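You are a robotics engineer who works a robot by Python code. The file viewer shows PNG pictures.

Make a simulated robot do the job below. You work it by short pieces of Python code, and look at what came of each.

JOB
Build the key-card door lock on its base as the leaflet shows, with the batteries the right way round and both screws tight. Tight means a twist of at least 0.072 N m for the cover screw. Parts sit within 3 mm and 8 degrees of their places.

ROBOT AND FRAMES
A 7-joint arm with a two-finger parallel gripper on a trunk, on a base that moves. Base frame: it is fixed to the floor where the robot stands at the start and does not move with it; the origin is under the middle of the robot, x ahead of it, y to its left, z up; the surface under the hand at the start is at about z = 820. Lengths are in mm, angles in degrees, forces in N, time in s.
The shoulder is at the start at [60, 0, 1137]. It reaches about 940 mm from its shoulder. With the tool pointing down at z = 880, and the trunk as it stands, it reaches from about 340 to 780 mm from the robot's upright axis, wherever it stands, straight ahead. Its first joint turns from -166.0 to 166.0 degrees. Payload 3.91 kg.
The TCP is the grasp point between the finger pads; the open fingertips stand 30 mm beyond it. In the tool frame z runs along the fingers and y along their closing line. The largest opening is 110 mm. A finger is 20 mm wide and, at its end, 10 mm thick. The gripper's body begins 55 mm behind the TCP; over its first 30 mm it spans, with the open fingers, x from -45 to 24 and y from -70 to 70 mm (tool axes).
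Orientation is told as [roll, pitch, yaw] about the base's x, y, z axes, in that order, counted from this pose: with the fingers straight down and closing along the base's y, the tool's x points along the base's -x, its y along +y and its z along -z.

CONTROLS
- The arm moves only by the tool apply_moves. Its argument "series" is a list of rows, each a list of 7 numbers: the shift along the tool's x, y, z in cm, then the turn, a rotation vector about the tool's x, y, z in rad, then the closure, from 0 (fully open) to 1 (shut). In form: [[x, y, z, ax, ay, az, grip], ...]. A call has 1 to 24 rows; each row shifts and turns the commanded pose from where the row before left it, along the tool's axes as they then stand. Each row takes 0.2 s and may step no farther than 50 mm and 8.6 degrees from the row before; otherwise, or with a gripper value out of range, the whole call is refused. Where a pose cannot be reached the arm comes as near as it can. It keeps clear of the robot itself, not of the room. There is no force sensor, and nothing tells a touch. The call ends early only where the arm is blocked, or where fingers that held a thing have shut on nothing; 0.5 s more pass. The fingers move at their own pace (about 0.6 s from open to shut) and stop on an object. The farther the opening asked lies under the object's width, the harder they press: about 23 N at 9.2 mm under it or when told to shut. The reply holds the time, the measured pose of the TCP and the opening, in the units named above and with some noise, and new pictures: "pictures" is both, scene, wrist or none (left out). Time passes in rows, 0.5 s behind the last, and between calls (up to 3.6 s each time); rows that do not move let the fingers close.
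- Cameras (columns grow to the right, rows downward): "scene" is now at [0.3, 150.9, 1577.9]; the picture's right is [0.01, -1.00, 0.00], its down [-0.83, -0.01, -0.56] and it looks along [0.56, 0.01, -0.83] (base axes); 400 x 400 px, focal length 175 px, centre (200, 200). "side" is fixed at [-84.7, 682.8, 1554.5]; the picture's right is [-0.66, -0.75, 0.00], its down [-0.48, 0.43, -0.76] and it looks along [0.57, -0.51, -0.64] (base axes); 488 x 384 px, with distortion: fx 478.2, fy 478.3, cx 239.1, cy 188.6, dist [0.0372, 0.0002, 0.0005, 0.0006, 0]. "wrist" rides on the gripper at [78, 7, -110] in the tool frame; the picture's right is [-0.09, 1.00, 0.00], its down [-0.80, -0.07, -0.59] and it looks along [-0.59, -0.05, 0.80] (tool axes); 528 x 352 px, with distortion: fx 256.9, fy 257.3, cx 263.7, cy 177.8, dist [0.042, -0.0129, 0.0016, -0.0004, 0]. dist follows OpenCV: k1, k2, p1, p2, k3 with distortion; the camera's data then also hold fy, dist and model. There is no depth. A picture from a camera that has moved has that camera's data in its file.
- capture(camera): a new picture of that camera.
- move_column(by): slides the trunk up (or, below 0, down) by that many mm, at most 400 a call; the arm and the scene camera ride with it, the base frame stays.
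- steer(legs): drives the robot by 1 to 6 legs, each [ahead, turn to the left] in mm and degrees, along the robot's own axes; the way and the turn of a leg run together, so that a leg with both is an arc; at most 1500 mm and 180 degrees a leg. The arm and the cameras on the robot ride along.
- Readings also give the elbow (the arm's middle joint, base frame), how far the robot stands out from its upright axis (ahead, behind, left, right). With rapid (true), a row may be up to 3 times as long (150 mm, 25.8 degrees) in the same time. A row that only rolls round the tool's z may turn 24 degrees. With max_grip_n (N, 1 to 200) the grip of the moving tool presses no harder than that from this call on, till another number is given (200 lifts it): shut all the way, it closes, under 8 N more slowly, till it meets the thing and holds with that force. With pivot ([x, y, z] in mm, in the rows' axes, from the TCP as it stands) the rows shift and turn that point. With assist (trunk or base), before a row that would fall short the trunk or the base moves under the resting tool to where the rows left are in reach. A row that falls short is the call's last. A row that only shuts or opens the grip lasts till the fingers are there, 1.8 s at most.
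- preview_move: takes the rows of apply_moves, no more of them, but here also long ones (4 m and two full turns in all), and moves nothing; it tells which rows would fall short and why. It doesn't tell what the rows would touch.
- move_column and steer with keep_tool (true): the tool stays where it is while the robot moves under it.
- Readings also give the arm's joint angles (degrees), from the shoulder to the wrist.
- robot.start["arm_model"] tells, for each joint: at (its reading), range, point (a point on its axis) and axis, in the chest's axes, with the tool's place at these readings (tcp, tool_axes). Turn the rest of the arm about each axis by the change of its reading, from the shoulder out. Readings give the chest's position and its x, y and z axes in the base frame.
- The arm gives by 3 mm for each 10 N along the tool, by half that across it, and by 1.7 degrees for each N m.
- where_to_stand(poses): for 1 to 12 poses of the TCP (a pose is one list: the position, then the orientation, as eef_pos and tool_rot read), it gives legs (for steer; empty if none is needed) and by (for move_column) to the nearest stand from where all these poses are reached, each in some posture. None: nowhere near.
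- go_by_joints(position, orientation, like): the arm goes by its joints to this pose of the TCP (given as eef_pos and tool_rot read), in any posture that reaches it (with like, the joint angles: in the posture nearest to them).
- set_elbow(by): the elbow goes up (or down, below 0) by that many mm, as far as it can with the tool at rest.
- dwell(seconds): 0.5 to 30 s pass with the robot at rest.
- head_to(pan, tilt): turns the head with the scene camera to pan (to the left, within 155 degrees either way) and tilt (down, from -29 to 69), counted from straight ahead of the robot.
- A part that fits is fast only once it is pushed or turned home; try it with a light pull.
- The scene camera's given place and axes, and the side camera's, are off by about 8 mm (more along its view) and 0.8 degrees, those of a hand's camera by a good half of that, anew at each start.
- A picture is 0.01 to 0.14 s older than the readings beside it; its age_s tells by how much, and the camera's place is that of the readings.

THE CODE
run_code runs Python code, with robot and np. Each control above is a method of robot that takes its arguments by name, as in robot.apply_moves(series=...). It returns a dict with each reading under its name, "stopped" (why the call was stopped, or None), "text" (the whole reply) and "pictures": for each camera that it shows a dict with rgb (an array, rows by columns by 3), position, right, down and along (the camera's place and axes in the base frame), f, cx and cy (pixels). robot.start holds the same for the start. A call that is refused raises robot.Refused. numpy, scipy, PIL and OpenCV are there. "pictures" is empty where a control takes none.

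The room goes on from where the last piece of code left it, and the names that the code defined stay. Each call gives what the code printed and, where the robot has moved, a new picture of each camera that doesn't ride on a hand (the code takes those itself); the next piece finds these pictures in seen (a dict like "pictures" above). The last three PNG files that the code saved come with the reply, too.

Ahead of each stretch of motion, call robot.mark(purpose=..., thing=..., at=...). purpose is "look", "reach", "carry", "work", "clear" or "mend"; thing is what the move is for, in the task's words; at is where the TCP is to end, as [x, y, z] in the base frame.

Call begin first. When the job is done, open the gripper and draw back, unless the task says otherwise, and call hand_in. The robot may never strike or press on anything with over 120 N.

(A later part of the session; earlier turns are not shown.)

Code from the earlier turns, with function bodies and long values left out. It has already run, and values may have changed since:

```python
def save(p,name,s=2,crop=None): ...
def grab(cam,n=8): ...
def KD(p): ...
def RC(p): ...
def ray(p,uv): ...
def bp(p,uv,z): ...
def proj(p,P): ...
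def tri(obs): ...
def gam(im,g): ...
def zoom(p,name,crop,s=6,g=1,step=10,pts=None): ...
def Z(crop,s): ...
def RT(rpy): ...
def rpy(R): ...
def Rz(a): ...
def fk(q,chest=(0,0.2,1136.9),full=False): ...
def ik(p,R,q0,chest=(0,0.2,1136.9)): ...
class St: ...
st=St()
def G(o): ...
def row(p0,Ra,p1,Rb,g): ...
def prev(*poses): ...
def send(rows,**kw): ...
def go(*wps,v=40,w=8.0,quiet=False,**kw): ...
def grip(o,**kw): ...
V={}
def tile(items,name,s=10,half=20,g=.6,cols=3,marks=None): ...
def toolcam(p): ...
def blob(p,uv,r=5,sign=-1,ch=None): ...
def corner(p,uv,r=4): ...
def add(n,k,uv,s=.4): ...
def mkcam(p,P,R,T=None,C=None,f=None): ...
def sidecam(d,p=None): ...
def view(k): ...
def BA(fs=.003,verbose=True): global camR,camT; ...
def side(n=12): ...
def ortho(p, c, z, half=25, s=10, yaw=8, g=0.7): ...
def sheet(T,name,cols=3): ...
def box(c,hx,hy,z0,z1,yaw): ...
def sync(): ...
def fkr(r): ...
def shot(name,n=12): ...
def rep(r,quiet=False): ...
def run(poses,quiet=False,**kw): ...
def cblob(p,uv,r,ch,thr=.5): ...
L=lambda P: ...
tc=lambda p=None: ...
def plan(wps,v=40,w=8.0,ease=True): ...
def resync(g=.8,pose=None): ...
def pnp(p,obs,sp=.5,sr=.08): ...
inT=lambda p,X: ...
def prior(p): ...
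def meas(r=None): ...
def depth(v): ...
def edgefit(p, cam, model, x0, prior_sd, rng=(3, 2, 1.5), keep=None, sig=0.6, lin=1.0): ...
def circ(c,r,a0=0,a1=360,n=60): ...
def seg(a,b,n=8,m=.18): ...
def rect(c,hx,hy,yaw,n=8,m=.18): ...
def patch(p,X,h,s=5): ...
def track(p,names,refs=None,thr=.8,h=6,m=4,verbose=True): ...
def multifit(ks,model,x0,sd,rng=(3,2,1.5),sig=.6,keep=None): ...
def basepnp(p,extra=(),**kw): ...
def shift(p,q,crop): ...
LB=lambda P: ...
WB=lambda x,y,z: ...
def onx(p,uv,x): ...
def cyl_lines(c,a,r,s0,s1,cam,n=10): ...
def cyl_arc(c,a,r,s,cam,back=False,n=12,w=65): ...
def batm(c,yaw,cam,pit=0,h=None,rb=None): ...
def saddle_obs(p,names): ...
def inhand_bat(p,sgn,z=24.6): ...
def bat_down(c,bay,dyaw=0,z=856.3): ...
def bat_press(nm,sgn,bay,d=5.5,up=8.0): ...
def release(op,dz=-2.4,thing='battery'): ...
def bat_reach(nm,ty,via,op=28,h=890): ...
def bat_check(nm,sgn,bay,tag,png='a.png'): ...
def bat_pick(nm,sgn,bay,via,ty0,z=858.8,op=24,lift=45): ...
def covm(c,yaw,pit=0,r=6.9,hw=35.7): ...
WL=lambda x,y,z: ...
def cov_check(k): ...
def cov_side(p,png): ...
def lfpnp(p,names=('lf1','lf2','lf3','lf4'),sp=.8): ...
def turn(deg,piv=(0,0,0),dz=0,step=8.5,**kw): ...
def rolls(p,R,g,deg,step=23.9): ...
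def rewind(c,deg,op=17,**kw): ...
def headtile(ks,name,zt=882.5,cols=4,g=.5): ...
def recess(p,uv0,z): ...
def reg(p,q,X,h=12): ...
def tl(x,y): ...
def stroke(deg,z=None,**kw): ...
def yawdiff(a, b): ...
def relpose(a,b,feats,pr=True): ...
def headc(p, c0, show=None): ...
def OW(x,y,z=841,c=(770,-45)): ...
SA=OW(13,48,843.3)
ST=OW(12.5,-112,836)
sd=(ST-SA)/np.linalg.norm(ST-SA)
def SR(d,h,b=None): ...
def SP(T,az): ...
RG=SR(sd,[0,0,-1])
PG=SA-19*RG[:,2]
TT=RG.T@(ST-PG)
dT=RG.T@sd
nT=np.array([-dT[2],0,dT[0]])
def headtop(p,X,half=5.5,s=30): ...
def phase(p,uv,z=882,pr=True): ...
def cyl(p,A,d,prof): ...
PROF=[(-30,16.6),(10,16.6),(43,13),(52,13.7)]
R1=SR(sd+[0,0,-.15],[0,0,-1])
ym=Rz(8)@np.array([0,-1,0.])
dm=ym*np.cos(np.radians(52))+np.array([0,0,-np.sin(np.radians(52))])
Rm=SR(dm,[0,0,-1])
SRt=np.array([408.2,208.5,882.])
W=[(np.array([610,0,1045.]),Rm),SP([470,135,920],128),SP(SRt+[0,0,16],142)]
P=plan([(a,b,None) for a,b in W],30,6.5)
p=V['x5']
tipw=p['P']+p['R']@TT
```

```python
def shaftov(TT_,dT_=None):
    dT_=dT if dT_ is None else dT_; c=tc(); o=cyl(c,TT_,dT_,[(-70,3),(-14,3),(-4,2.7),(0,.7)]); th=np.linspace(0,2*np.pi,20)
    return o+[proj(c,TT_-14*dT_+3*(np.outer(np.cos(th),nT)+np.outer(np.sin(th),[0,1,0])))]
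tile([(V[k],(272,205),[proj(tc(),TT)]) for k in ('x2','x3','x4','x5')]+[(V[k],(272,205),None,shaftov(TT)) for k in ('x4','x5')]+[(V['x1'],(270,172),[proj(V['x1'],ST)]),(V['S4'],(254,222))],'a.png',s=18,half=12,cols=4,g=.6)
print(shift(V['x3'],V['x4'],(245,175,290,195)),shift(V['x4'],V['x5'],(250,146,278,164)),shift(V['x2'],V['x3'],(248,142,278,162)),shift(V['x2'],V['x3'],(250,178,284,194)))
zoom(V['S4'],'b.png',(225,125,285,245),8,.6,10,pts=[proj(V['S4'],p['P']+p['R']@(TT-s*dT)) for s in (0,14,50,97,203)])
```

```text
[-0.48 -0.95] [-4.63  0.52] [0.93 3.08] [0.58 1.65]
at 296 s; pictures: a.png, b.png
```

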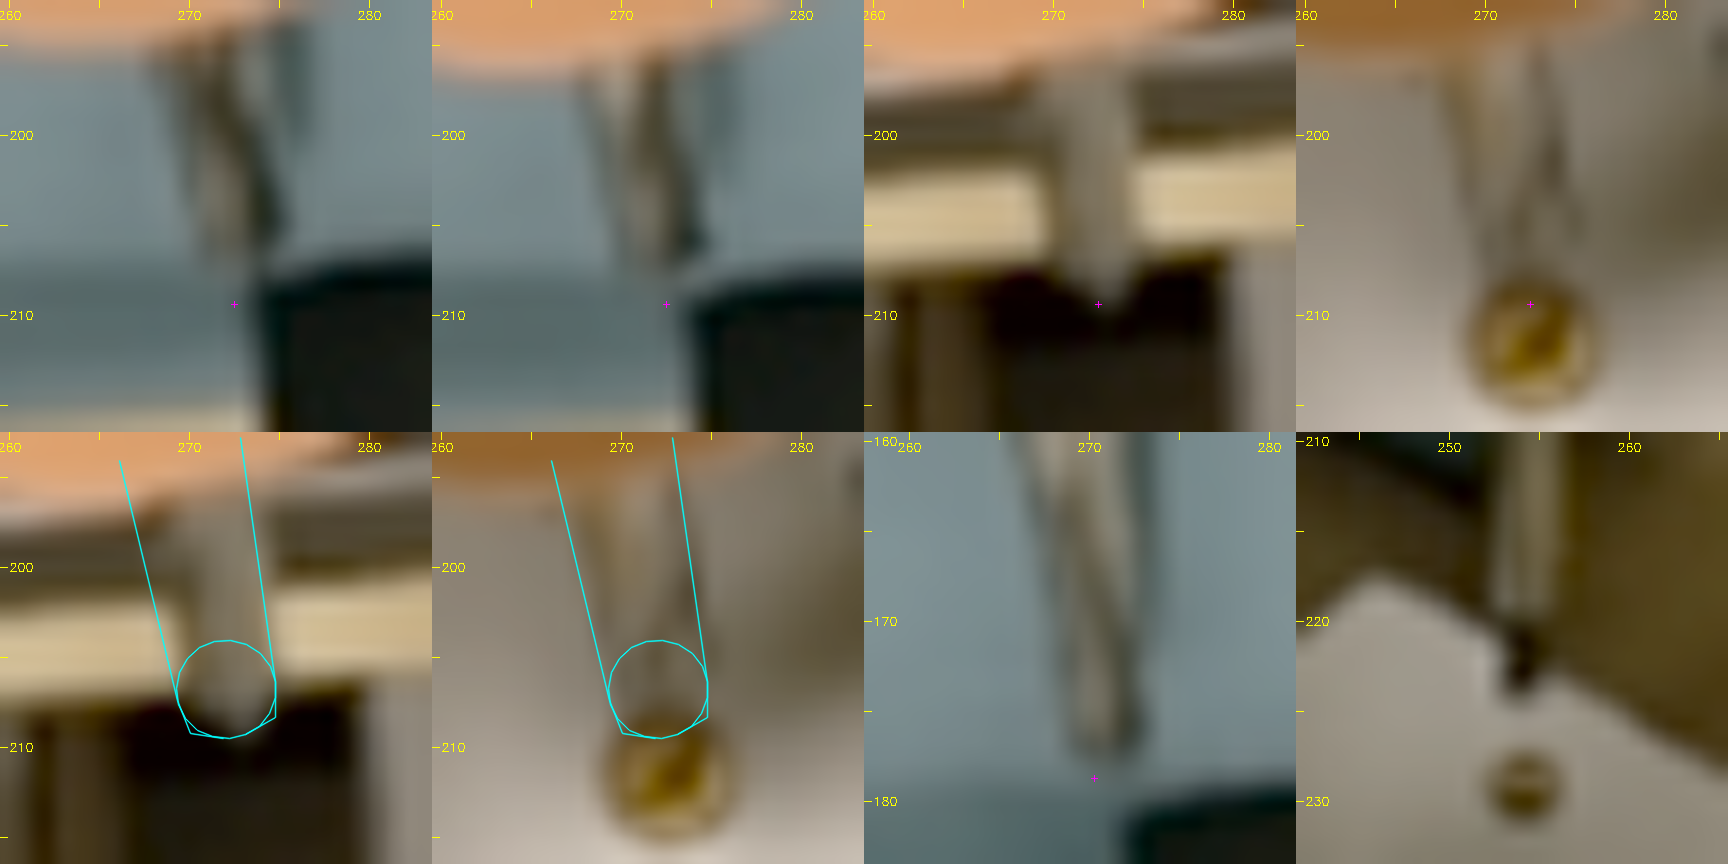

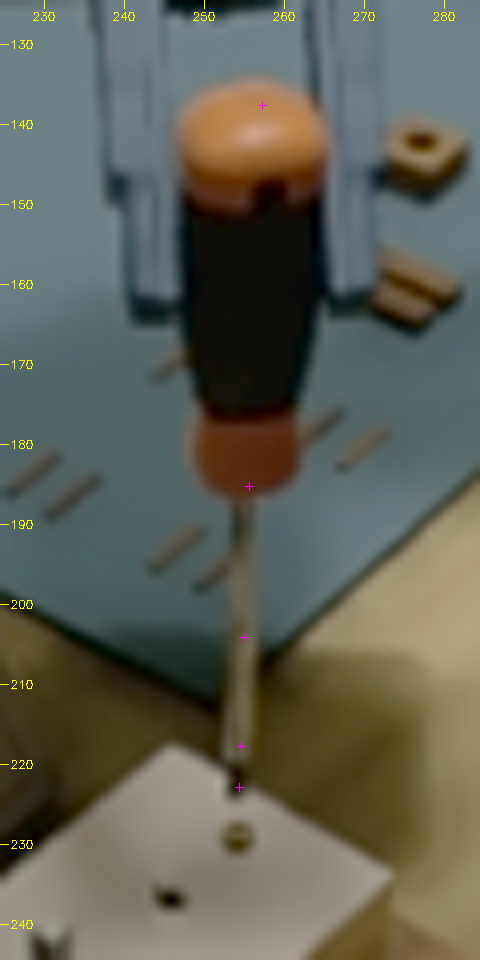

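```python
q=st.p+[0.2,-0.9,0]
go((q+[0,0,-8],None,None,6),(q+[0,0,-15],None,None,4))
def dlook(k,T,prev_=None):
    p=shot(k,16); S=V['S'+k]=side(16); tipw=p['P']+p['R']@TT; print('tip by joints',tipw)
    it=[(p,(268,195),[proj(tc(),TT)]),(S,proj(S,T+[0,0,20]),None)]
    tile(it,'a.png',s=12,half=30,cols=2,g=.6); return p
p=dlook('x6',SRt)
f6=[((396,68),7,880),((379,54),7,877.8),((421,76),7,877.8),((362,108),16,877.8),((346,126),12,877.8),((353,147),6,877.8),((244,202),5,877.8),((286,195),5,880),((450,185),14,880),((432,140),10,850),((478,66),8,835),((410,190),12,850),((505,85),12,880)]
relpose(V['x5'],p,f6)
print('handle in hand',shift(V['x5'],p,(250,146,278,164)),shift(V['x5'],p,(252,182,282,194)),'side: handle',shift(V['S4'],V['Sx6'],(248,136,264,154)),shift(V['S4'],V['Sx6'],(249,172,262,184)),'finger',shift(V['S4'],V['Sx6'],(225,92,280,120)))
```

```text
t 297.1 cmd [ 420.74  197.96 1053.93] [ -0.   55.5 -38. ] | eef err [-0.34 -0.06 -0.03] fk err [-0.11 -0.08  0.63] rot err [-0.12 -0.22  0.02] | open 32.8 q [28.6, 51.5, 56.0, 105.2, 7.5, 70.4, 59.3] chest [-0.5, -0.3, 1137.9]
tip by joints [409.16 207.26 883.15]
d [  1.42  -1.37 -13.52  -0.02   0.18   0.01] in tool [-12.25  -0.22   6.06]
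[[ 4.5  -8.12  0.08 -0.23]
 [ 4.06 -8.76 -0.25  0.24]
 [ 5.61 -8.19  0.01 -0.04]
 [ 3.43 -7.08 -0.02 -0.03]
 [ 3.02 -6.52 -0.18 -0.03]
 [ 3.22 -5.71 -0.02 -0.23]
 [-1.16 -3.95  0.01  0.04]
 [ 0.24 -4.17  0.3  -0.08]
 [ 8.06 -5.28 -0.09  0.31]
 [ 5.76 -5.75  0.38 -0.09]
 [ 6.94 -7.57  0.04 -0.02]
 [ 5.52 -4.55  0.04  0.35]
 [ 9.43 -8.5  -0.08  0.06]]
handle in hand [-0.02 -0.09] [0.01 0.07] side: handle [0.15 5.89] [0.25 5.15] finger [0.15 6.07]
at 297 s; pictures: scene, side, a.png
```

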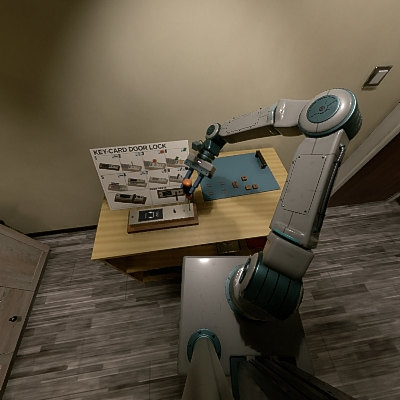

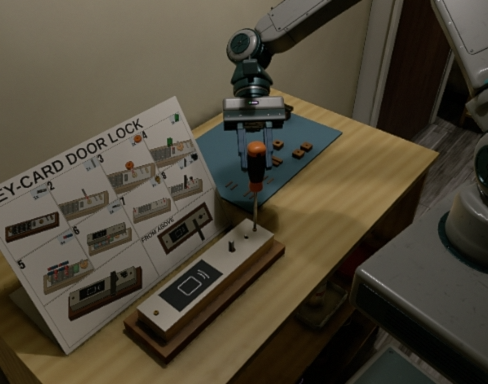

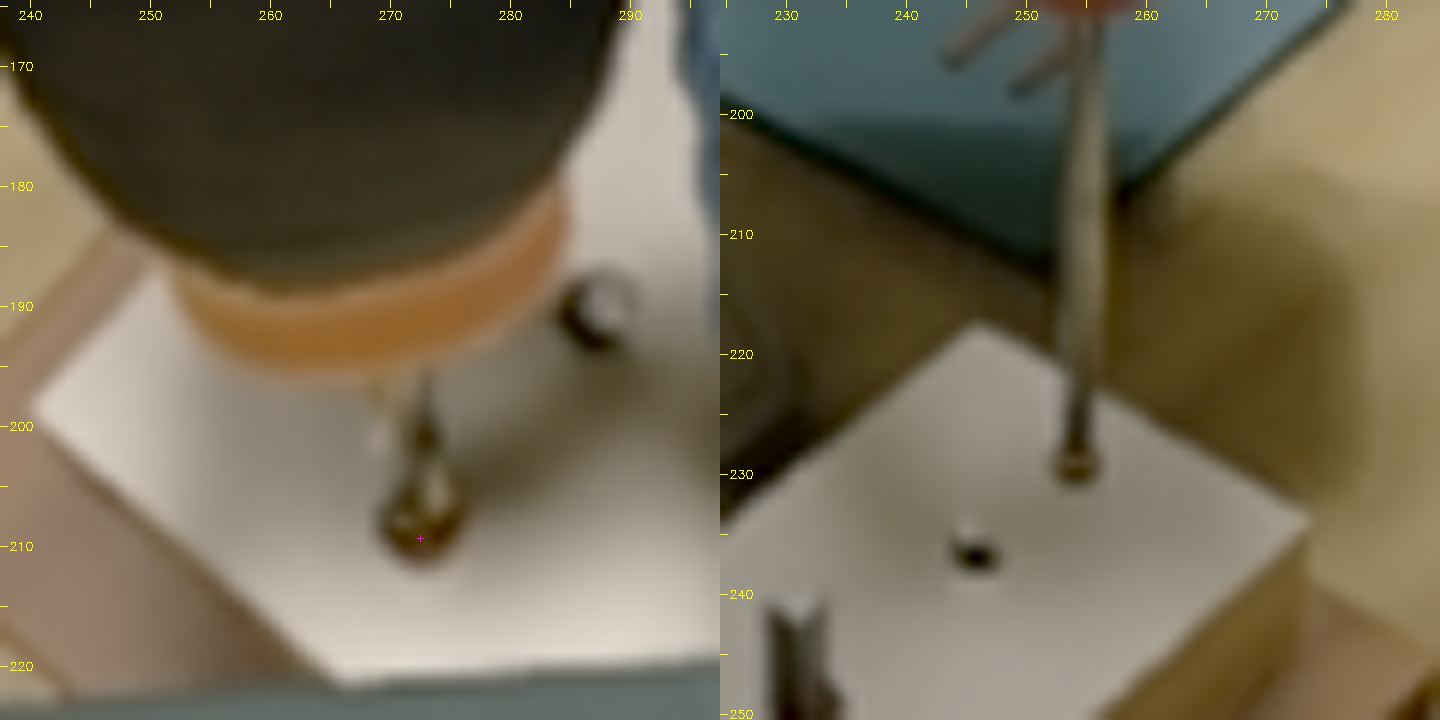

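```python
def orbit(deg,dz=0,step=6,**kw):
    n=int(np.ceil(abs(deg)/step)); c=st.p+st.R@TT; P=[]
    for i in range(1,n+1):
        R=Rz(-deg*i/n)@st.R; P.append((c-R@TT+[0,0,dz*min(1,i/2)],R,st.g))
    return run(P,**kw)
robot.mark(purpose='work',thing='screw',at=[float(x) for x in SP(SRt-[0,0,2],80)[0]])
orbit(22,-3,4.5,max_grip_n=12)
p=dlook('x7',SRt)
def sidez(a,b): return shift(V['S'+a],V['S'+b],(249,177,262,195))
print('side flange shift px (0.39/mm)',sidez('x6','x7'))
tile([(V[k],(260,150)) for k in ('x6','x7')],'b.png',s=5,half=75,cols=2,g=.7)
```

```text
t 298.6 cmd [ 416.23  194.04 1050.93] [  0.   55.5 -60. ] | eef err [-0.43  0.16  2.07] fk err [-0.71  0.11  1.62] rot err [ 0.24 -0.01  0.45] | open 33.0 q [38.4, 47.5, 58.5, 117.2, 18.1, 52.3, 61.9] chest [-0.6, -0.3, 1137.6]
tip by joints [408.05 208.27 881.4 ]
side flange shift px (0.39/mm) [0.04 0.69]
at 299 s; pictures: scene, side, a.png, b.png
```

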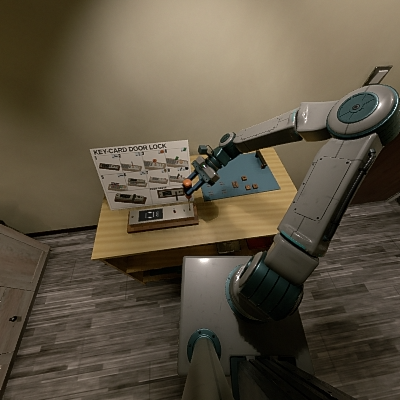

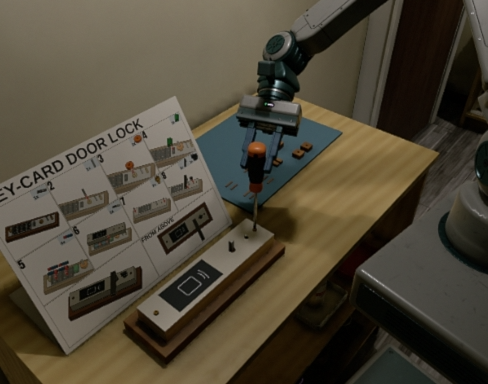

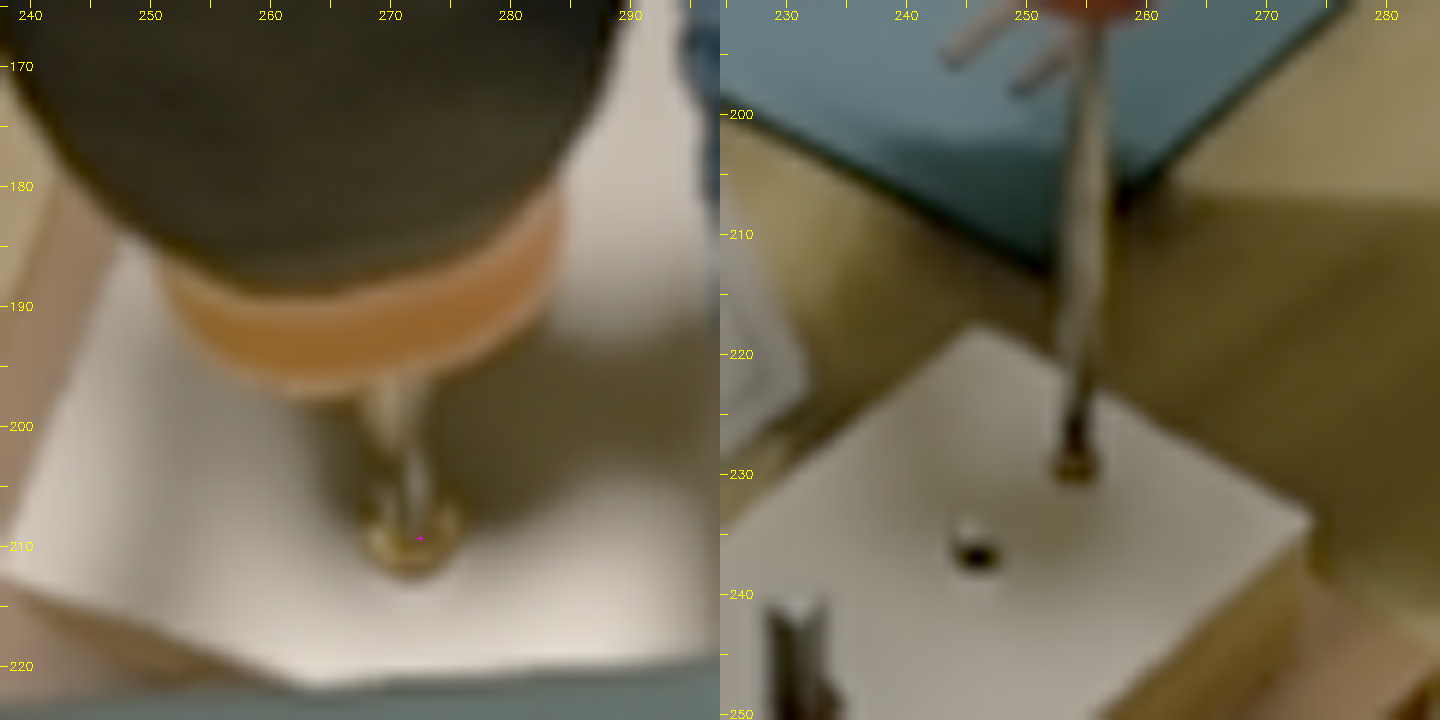

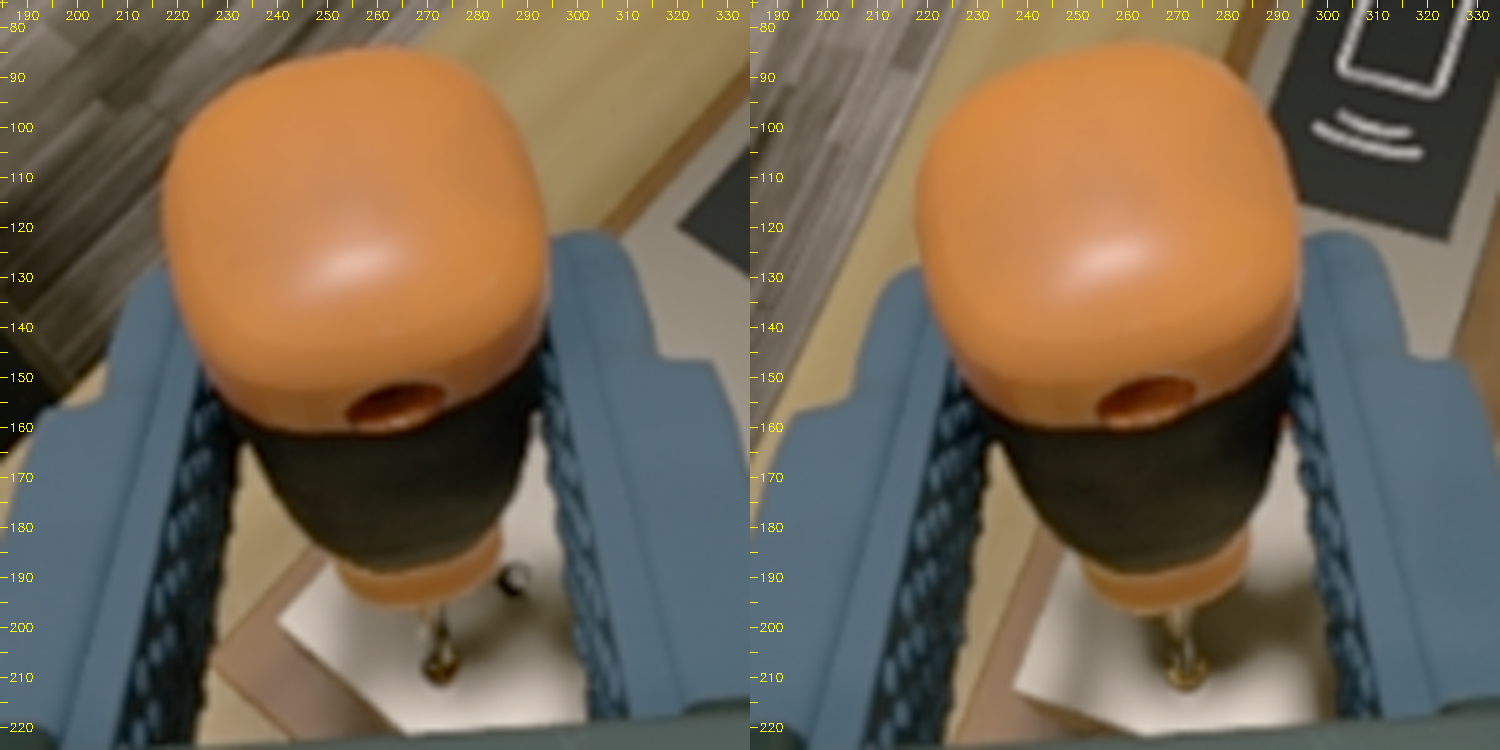

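```python
orbit(28,-0.5,5)
p=dlook('x8',SRt)
print('side flange shift px (0.39/mm)',sidez('x6','x8'))
tile([(V[k],(260,150)) for k in ('x7','x8')],'b.png',s=5,half=75,cols=2,g=.7)
```

```text
t 300.3 cmd [ 408.95  191.95 1050.43] [ -0.   55.5 -88. ] | eef err [-1.15 -1.35  0.97] fk err [-1.9  -0.25  1.26] rot err [ 0.31 -0.22  0.82] | open 33.3 q [51.6, 45.6, 67.4, 133.5, 35.9, 25.1, 60.4] chest [-1.9, 0.3, 1137.3]
tip by joints [407.39 207.88 880.56]
side flange shift px (0.39/mm) [0.37 0.86]
at 300 s; pictures: scene, side, a.png, b.png
```

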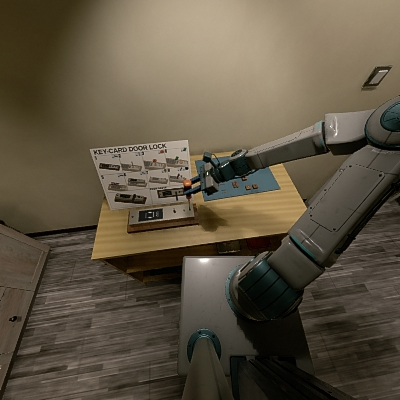

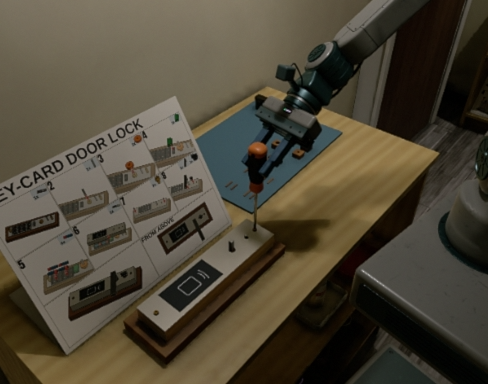

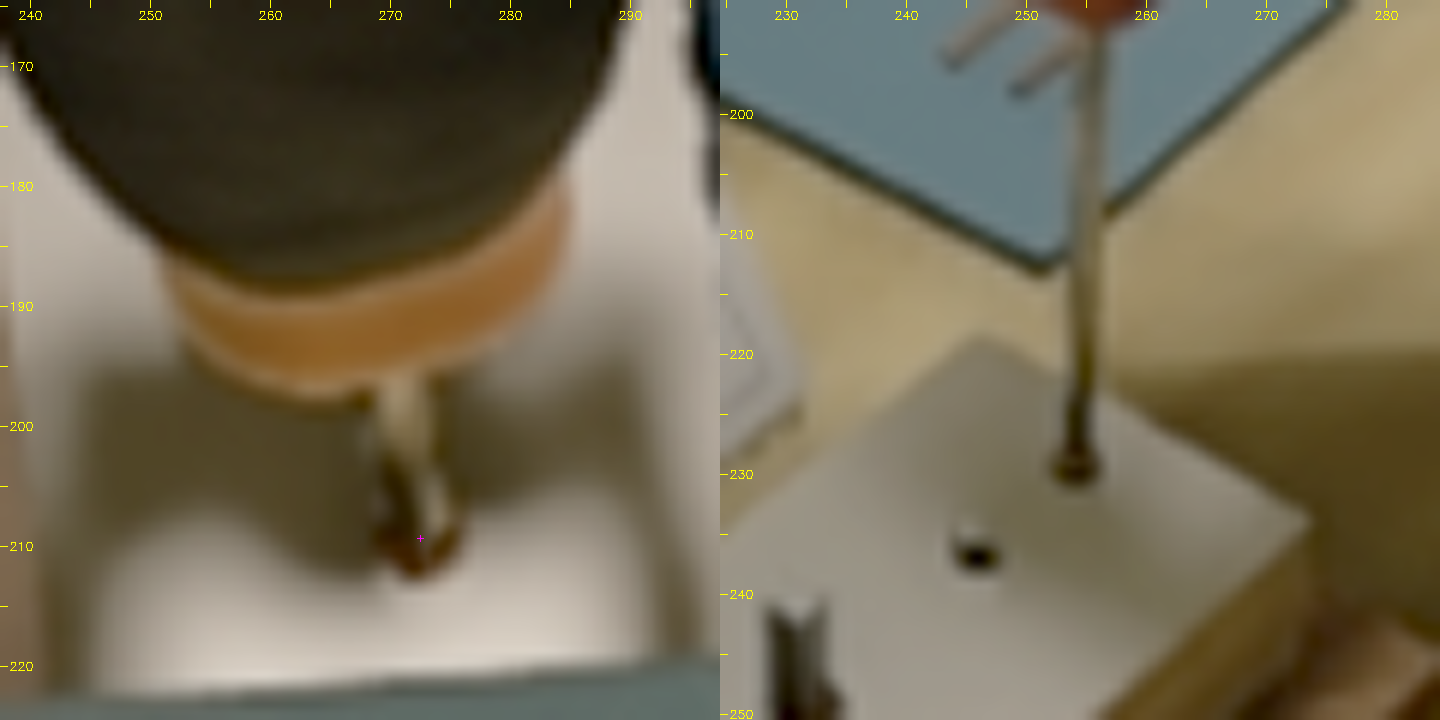

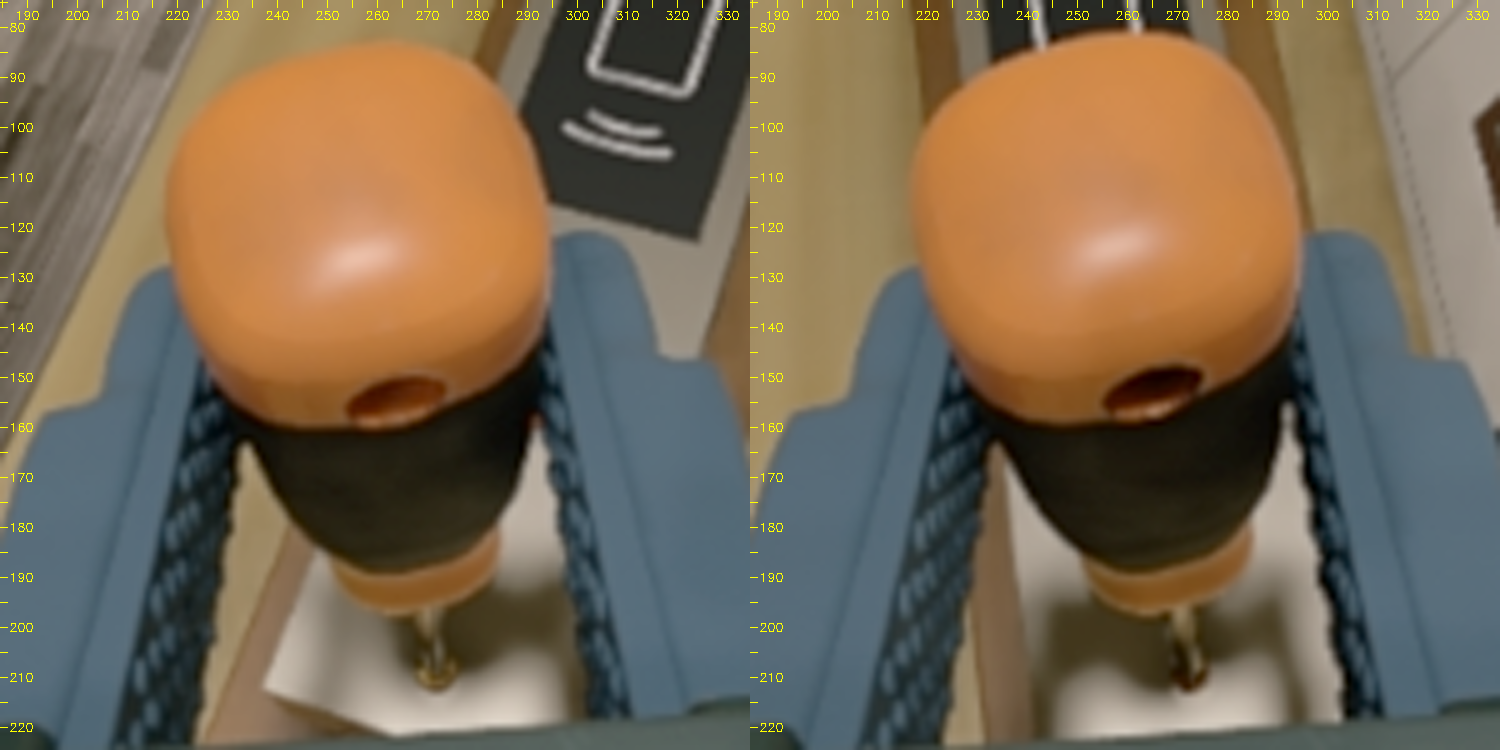

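```python
SLt=np.array([373.2,468.2,882.])
robot.mark(purpose='carry',thing='screwdriver',at=[float(x) for x in SP(SLt+[0,0,14],84)[0]])
c=st.p+st.R@TT; R=Rz(3)@st.R
run([(c-R@TT+[0,0,1],R,1.),(c-R@TT+[0,0,5],R,1.),(c-R@TT+[0,0,16],R,1.),(c-R@TT+[0,3,30],R,1.)],max_grip_n=200)
p=dlook('x9',SRt); uv=proj(p,SRt); print(uv)
tile([(V[k],(260,150)) for k in ('x5','x9')],'b.png',s=5,half=75,cols=2,g=.7)
tile([(V['x5'],(272,209)),(V['x9'],(272,209))],'c.png',s=20,half=12,cols=2,g=.6)
```

```text
t 301.6 cmd [ 409.76  195.   1080.43] [ -0.   55.5 -85. ] | eef err [-0.06  1.4  -0.63] fk err [ 0.65  1.55 -0.57] rot err [-0.29 -0.22 -0.27] | open 33.0 q [52.5, 41.4, 70.1, 131.6, 34.5, 30.2, 64.8] chest [0.8, 0.9, 1137.7]
tip by joints [409.52 210.7  908.78]
[272.19 215.46]
at 302 s; pictures: scene, side, a.png, b.png, c.png
```

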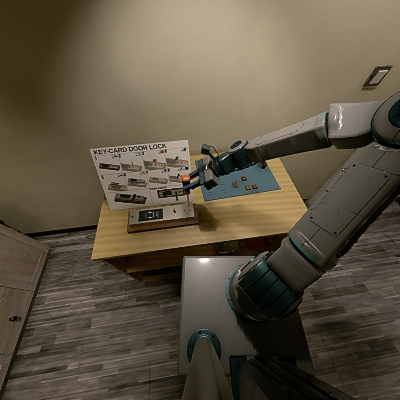

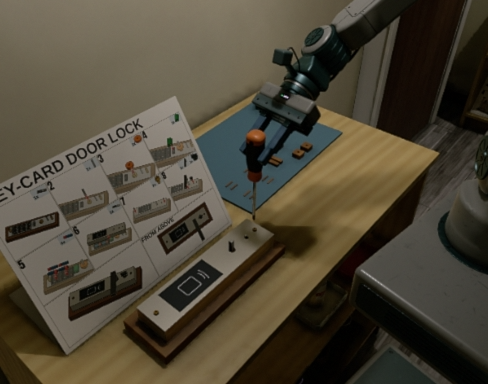

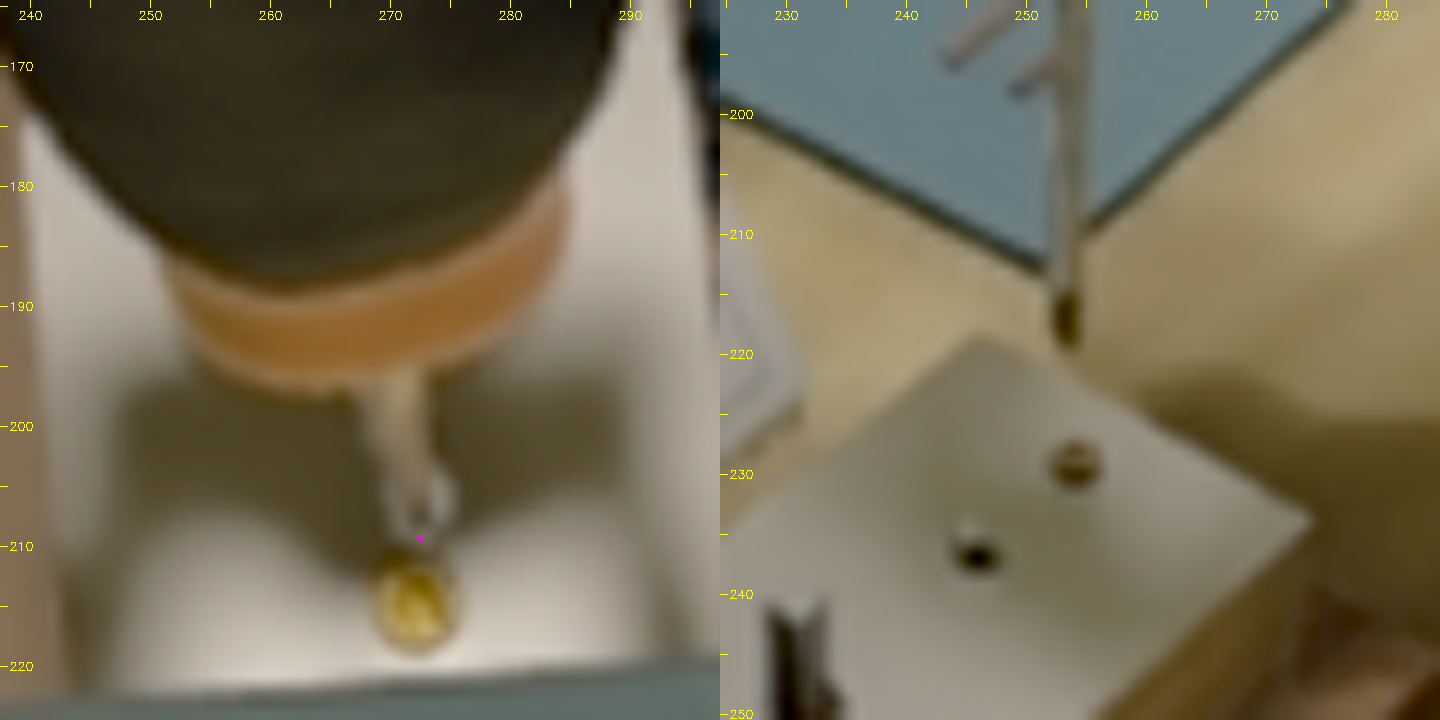

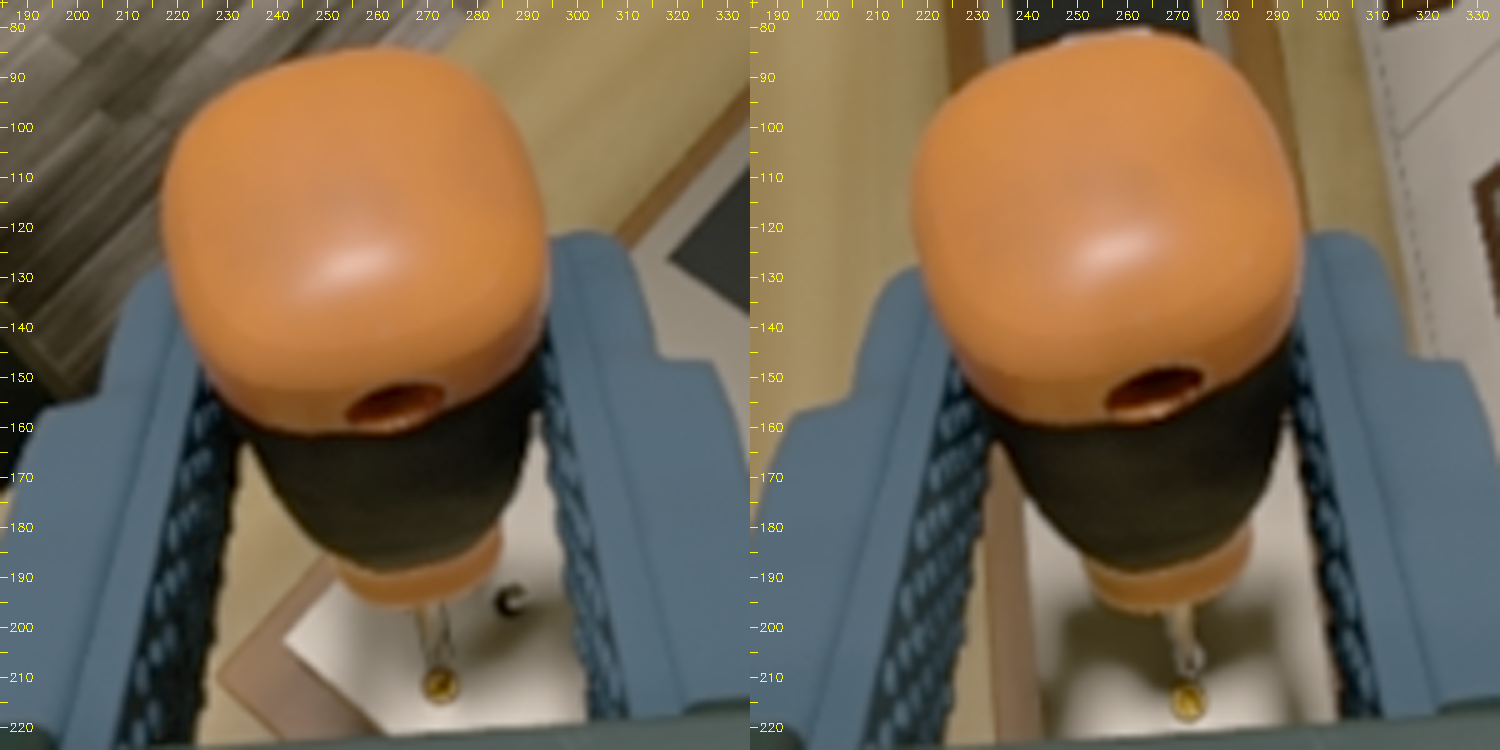

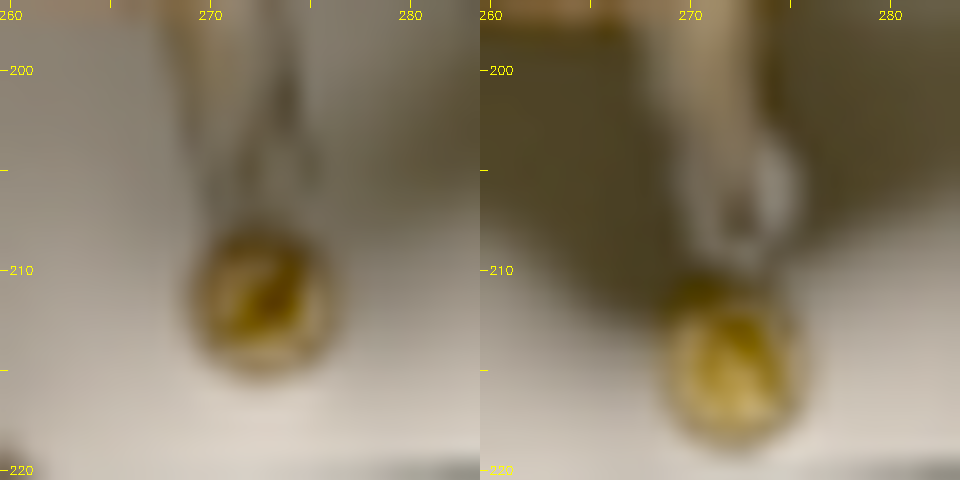

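```python
phase(V['x5'],(272.55,211.55)); phase(V['x9'],(272.2,215))
W=[SP([402,255,922],93),SP([380,420,920],86),SP(SLt+[0,0,14],84)]
print(prev(*W))
go(*[(a,b,None) for a,b in W],v=36)
p=dlook('y0',SLt); print(proj(p,SLt),proj(V['Sy0'],SLt),proj(V['Sy0'],p['P']+p['R']@TT))
tile([(p,(272,209),None),(p,(272,209),[proj(p,SLt)],shaftov(TT)),(V['Sy0'],proj(V['Sy0'],SLt+[0,0,7]),[proj(V['Sy0'],SLt),proj(V['Sy0'],SLt+[0,0,14]),proj(V['Sy0'],SLt+[0,0,35])])],'c.png',s=20,half=12,cols=3,g=.6)
```

```text
bright arms at 48.6 amp 2.5 mean 62.0 centre [407.91 208.92 882.  ]
bright arms at 82.2 amp 2.3 mean 88.0 centre [409.2  209.86 882.  ]
every row is in reach
t 304.1 cmd [ 371.56  452.63 1066.93] [  0.   55.5 -96. ] | eef err [-0.16  0.17 -2.63] fk err [ 0.04  0.65 -1.41] rot err [-0.11 -0.21 -0.04] | open 33.0 q [11.8, 57.2, 75.6, 123.9, 48.5, -16.7, 73.1] chest [0.6, 1.1, 1137.7]
tip by joints [373.51 468.08 893.67]
[272.61 211.34] [155.58 310.8 ] [154.79 306.39]
at 304 s; pictures: scene, side, a.png, c.png
```

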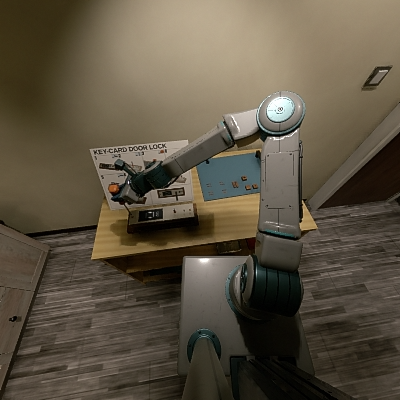

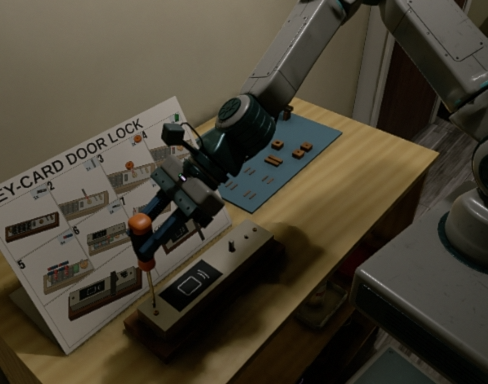

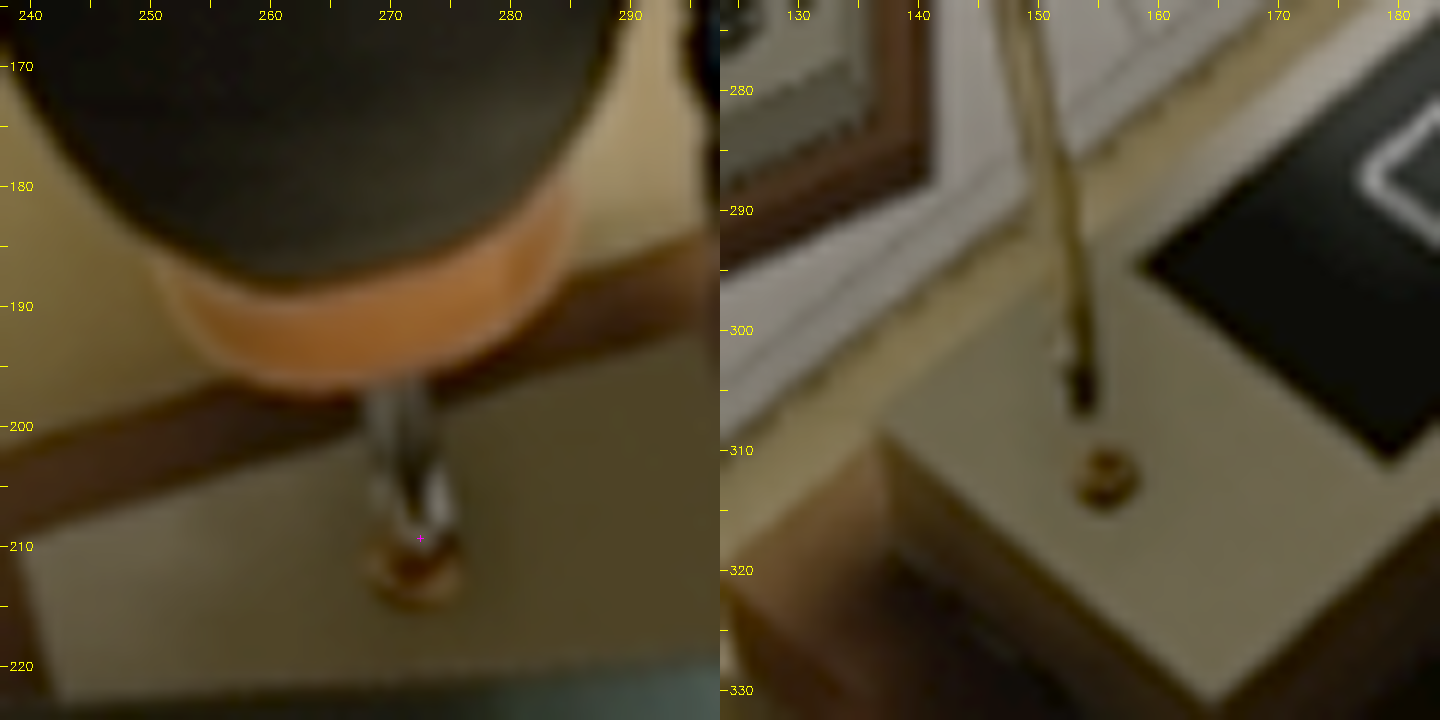

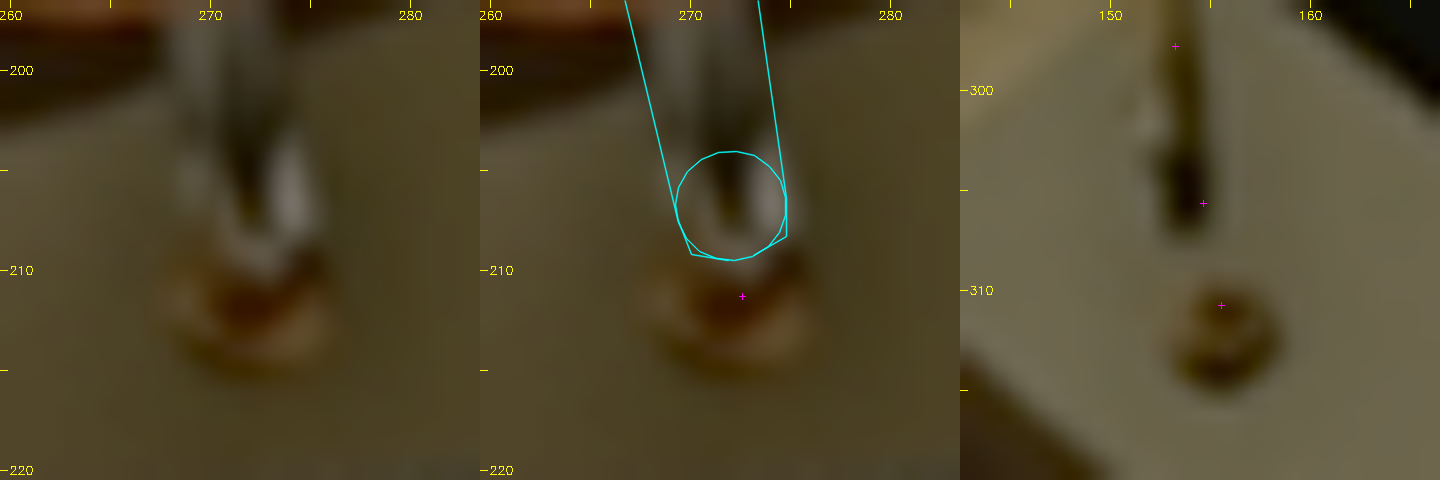

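```python
q=st.p+[-0.9,-0.2,0]
go((q+[0,0,-8],None,None,6),(q+[0,0,-14],None,None,4))
p=dlook('y1',SLt)
tile([(p,(272,209),None),(V['x6'],(272,209),None),(V['Sy1'],proj(V['Sy0'],SLt+[0,0,7]),None)],'c.png',s=20,half=12,cols=3,g=.6)
```

```text
t 305.3 cmd [ 370.66  452.43 1052.93] [  0.   55.5 -96. ] | eef err [-0.26 -0.43 -1.23] fk err [ 0.66  1.09 -0.43] rot err [-0.02 -0.04  0.01] | open 33.0 q [11.5, 60.0, 75.3, 124.1, 46.4, -18.4, 73.1] chest [0.6, 1.0, 1137.7]
tip by joints [372.65 468.26 881.02]
at 305 s; pictures: scene, side, a.png, c.png
```

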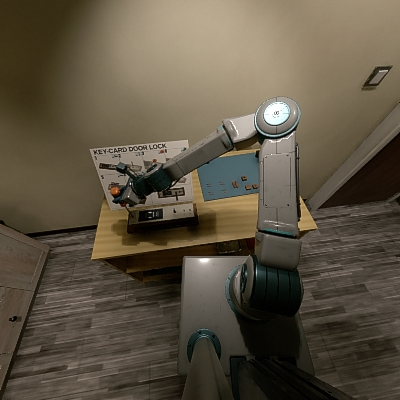

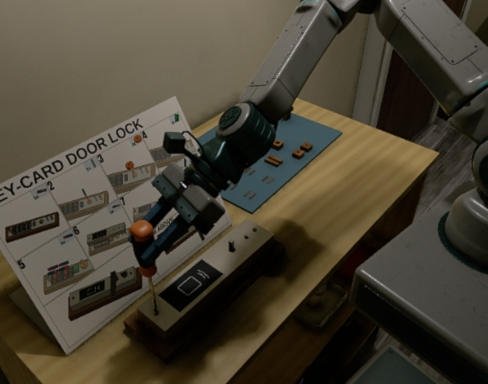

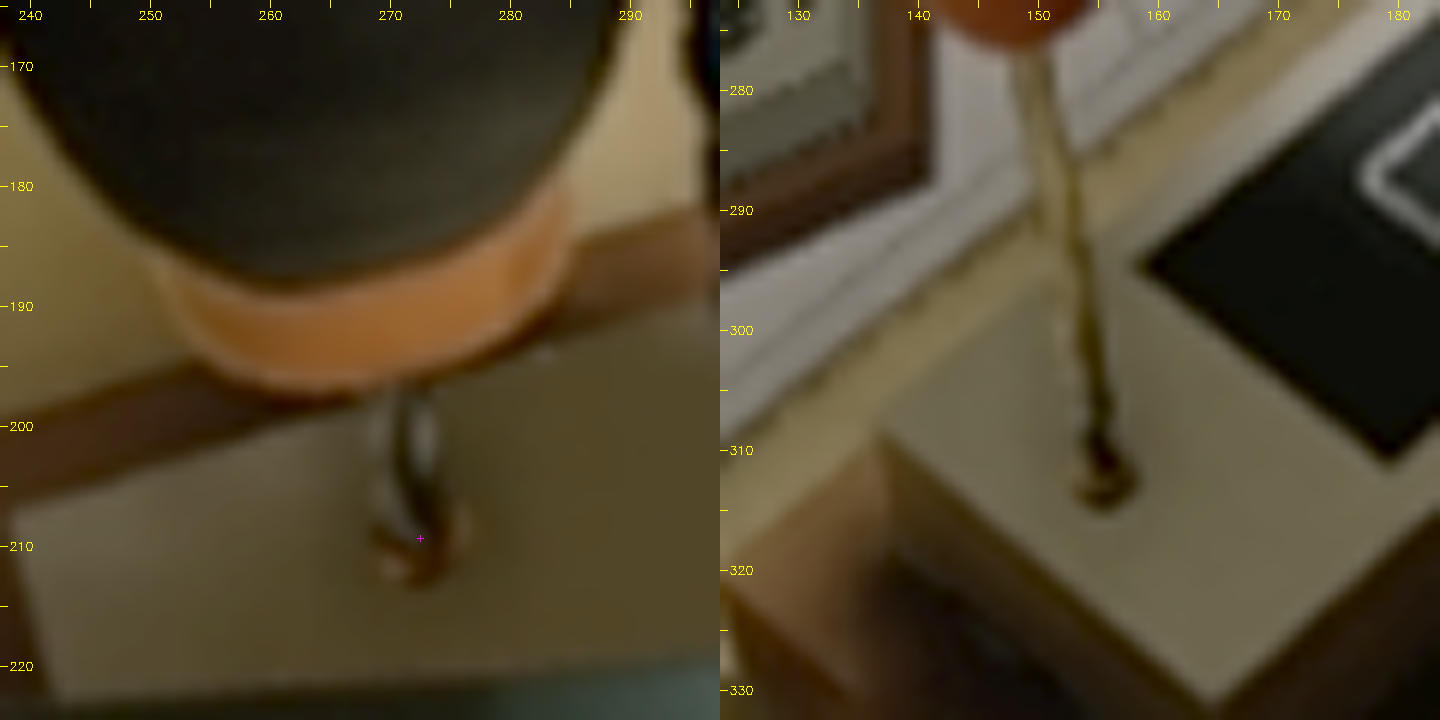

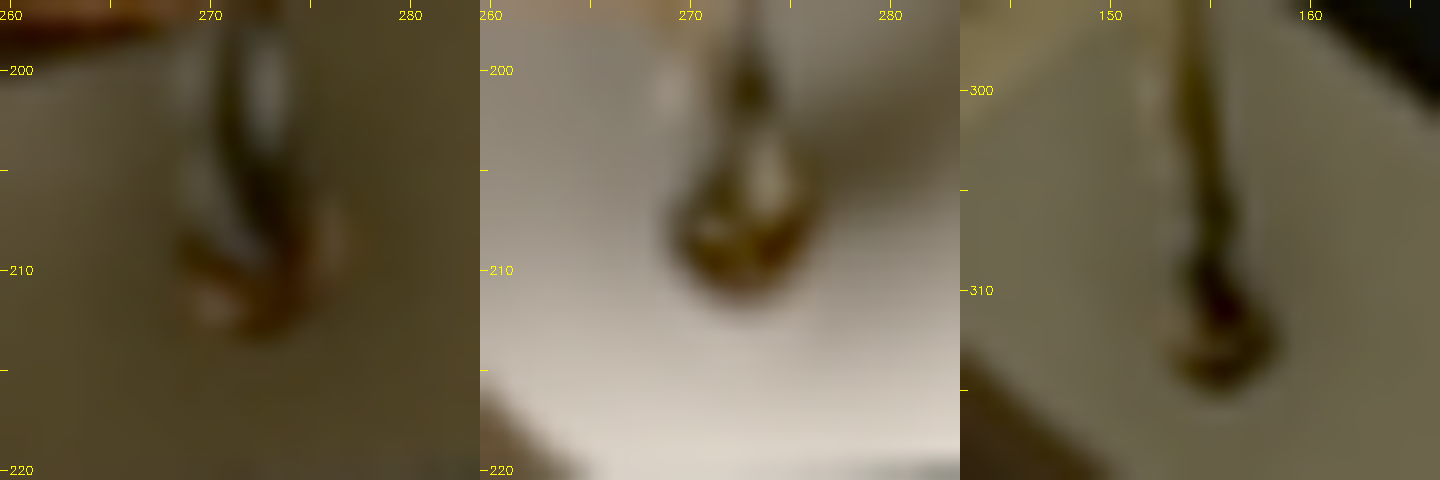

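```python
robot.mark(purpose='work',thing='screw',at=[float(x) for x in SP(SLt-[0,0,2],48)[0]])
orbit(35,-2.8,5,max_grip_n=12)
p=dlook('y2',SLt)
cr=(140,262,156,279)
print('side flange shift',shift(V['Sy0'],V['Sy1'],(139,256,155,273)),shift(V['Sy1'],V['Sy2'],cr),'px/mm',proj(V['Sy1'],SLt+[0,0,95])-proj(V['Sy1'],SLt+[0,0,96]))
tile([(V[k],(260,150)) for k in ('y1','y2')],'b.png',s=5,half=75,cols=2,g=.7)
```

```text
t 307.3 cmd [ 362.03  456.18 1050.13] [   0.    55.5 -131. ] | eef err [-0.43 -0.78  1.87] fk err [ 0.61 -0.48  2.32] rot err [ 0.36 -0.45  0.52] | open 33.2 q [0.2, 65.3, 80.7, 129.8, 42.7, -66.0, 101.5] chest [0.4, 0.7, 1137.7]
tip by joints [373.64 468.49 880.79]
side flange shift [1.24 5.94] [0.04 0.34] px/mm [0.07 0.42]
at 307 s; pictures: scene, side, a.png, b.png
```

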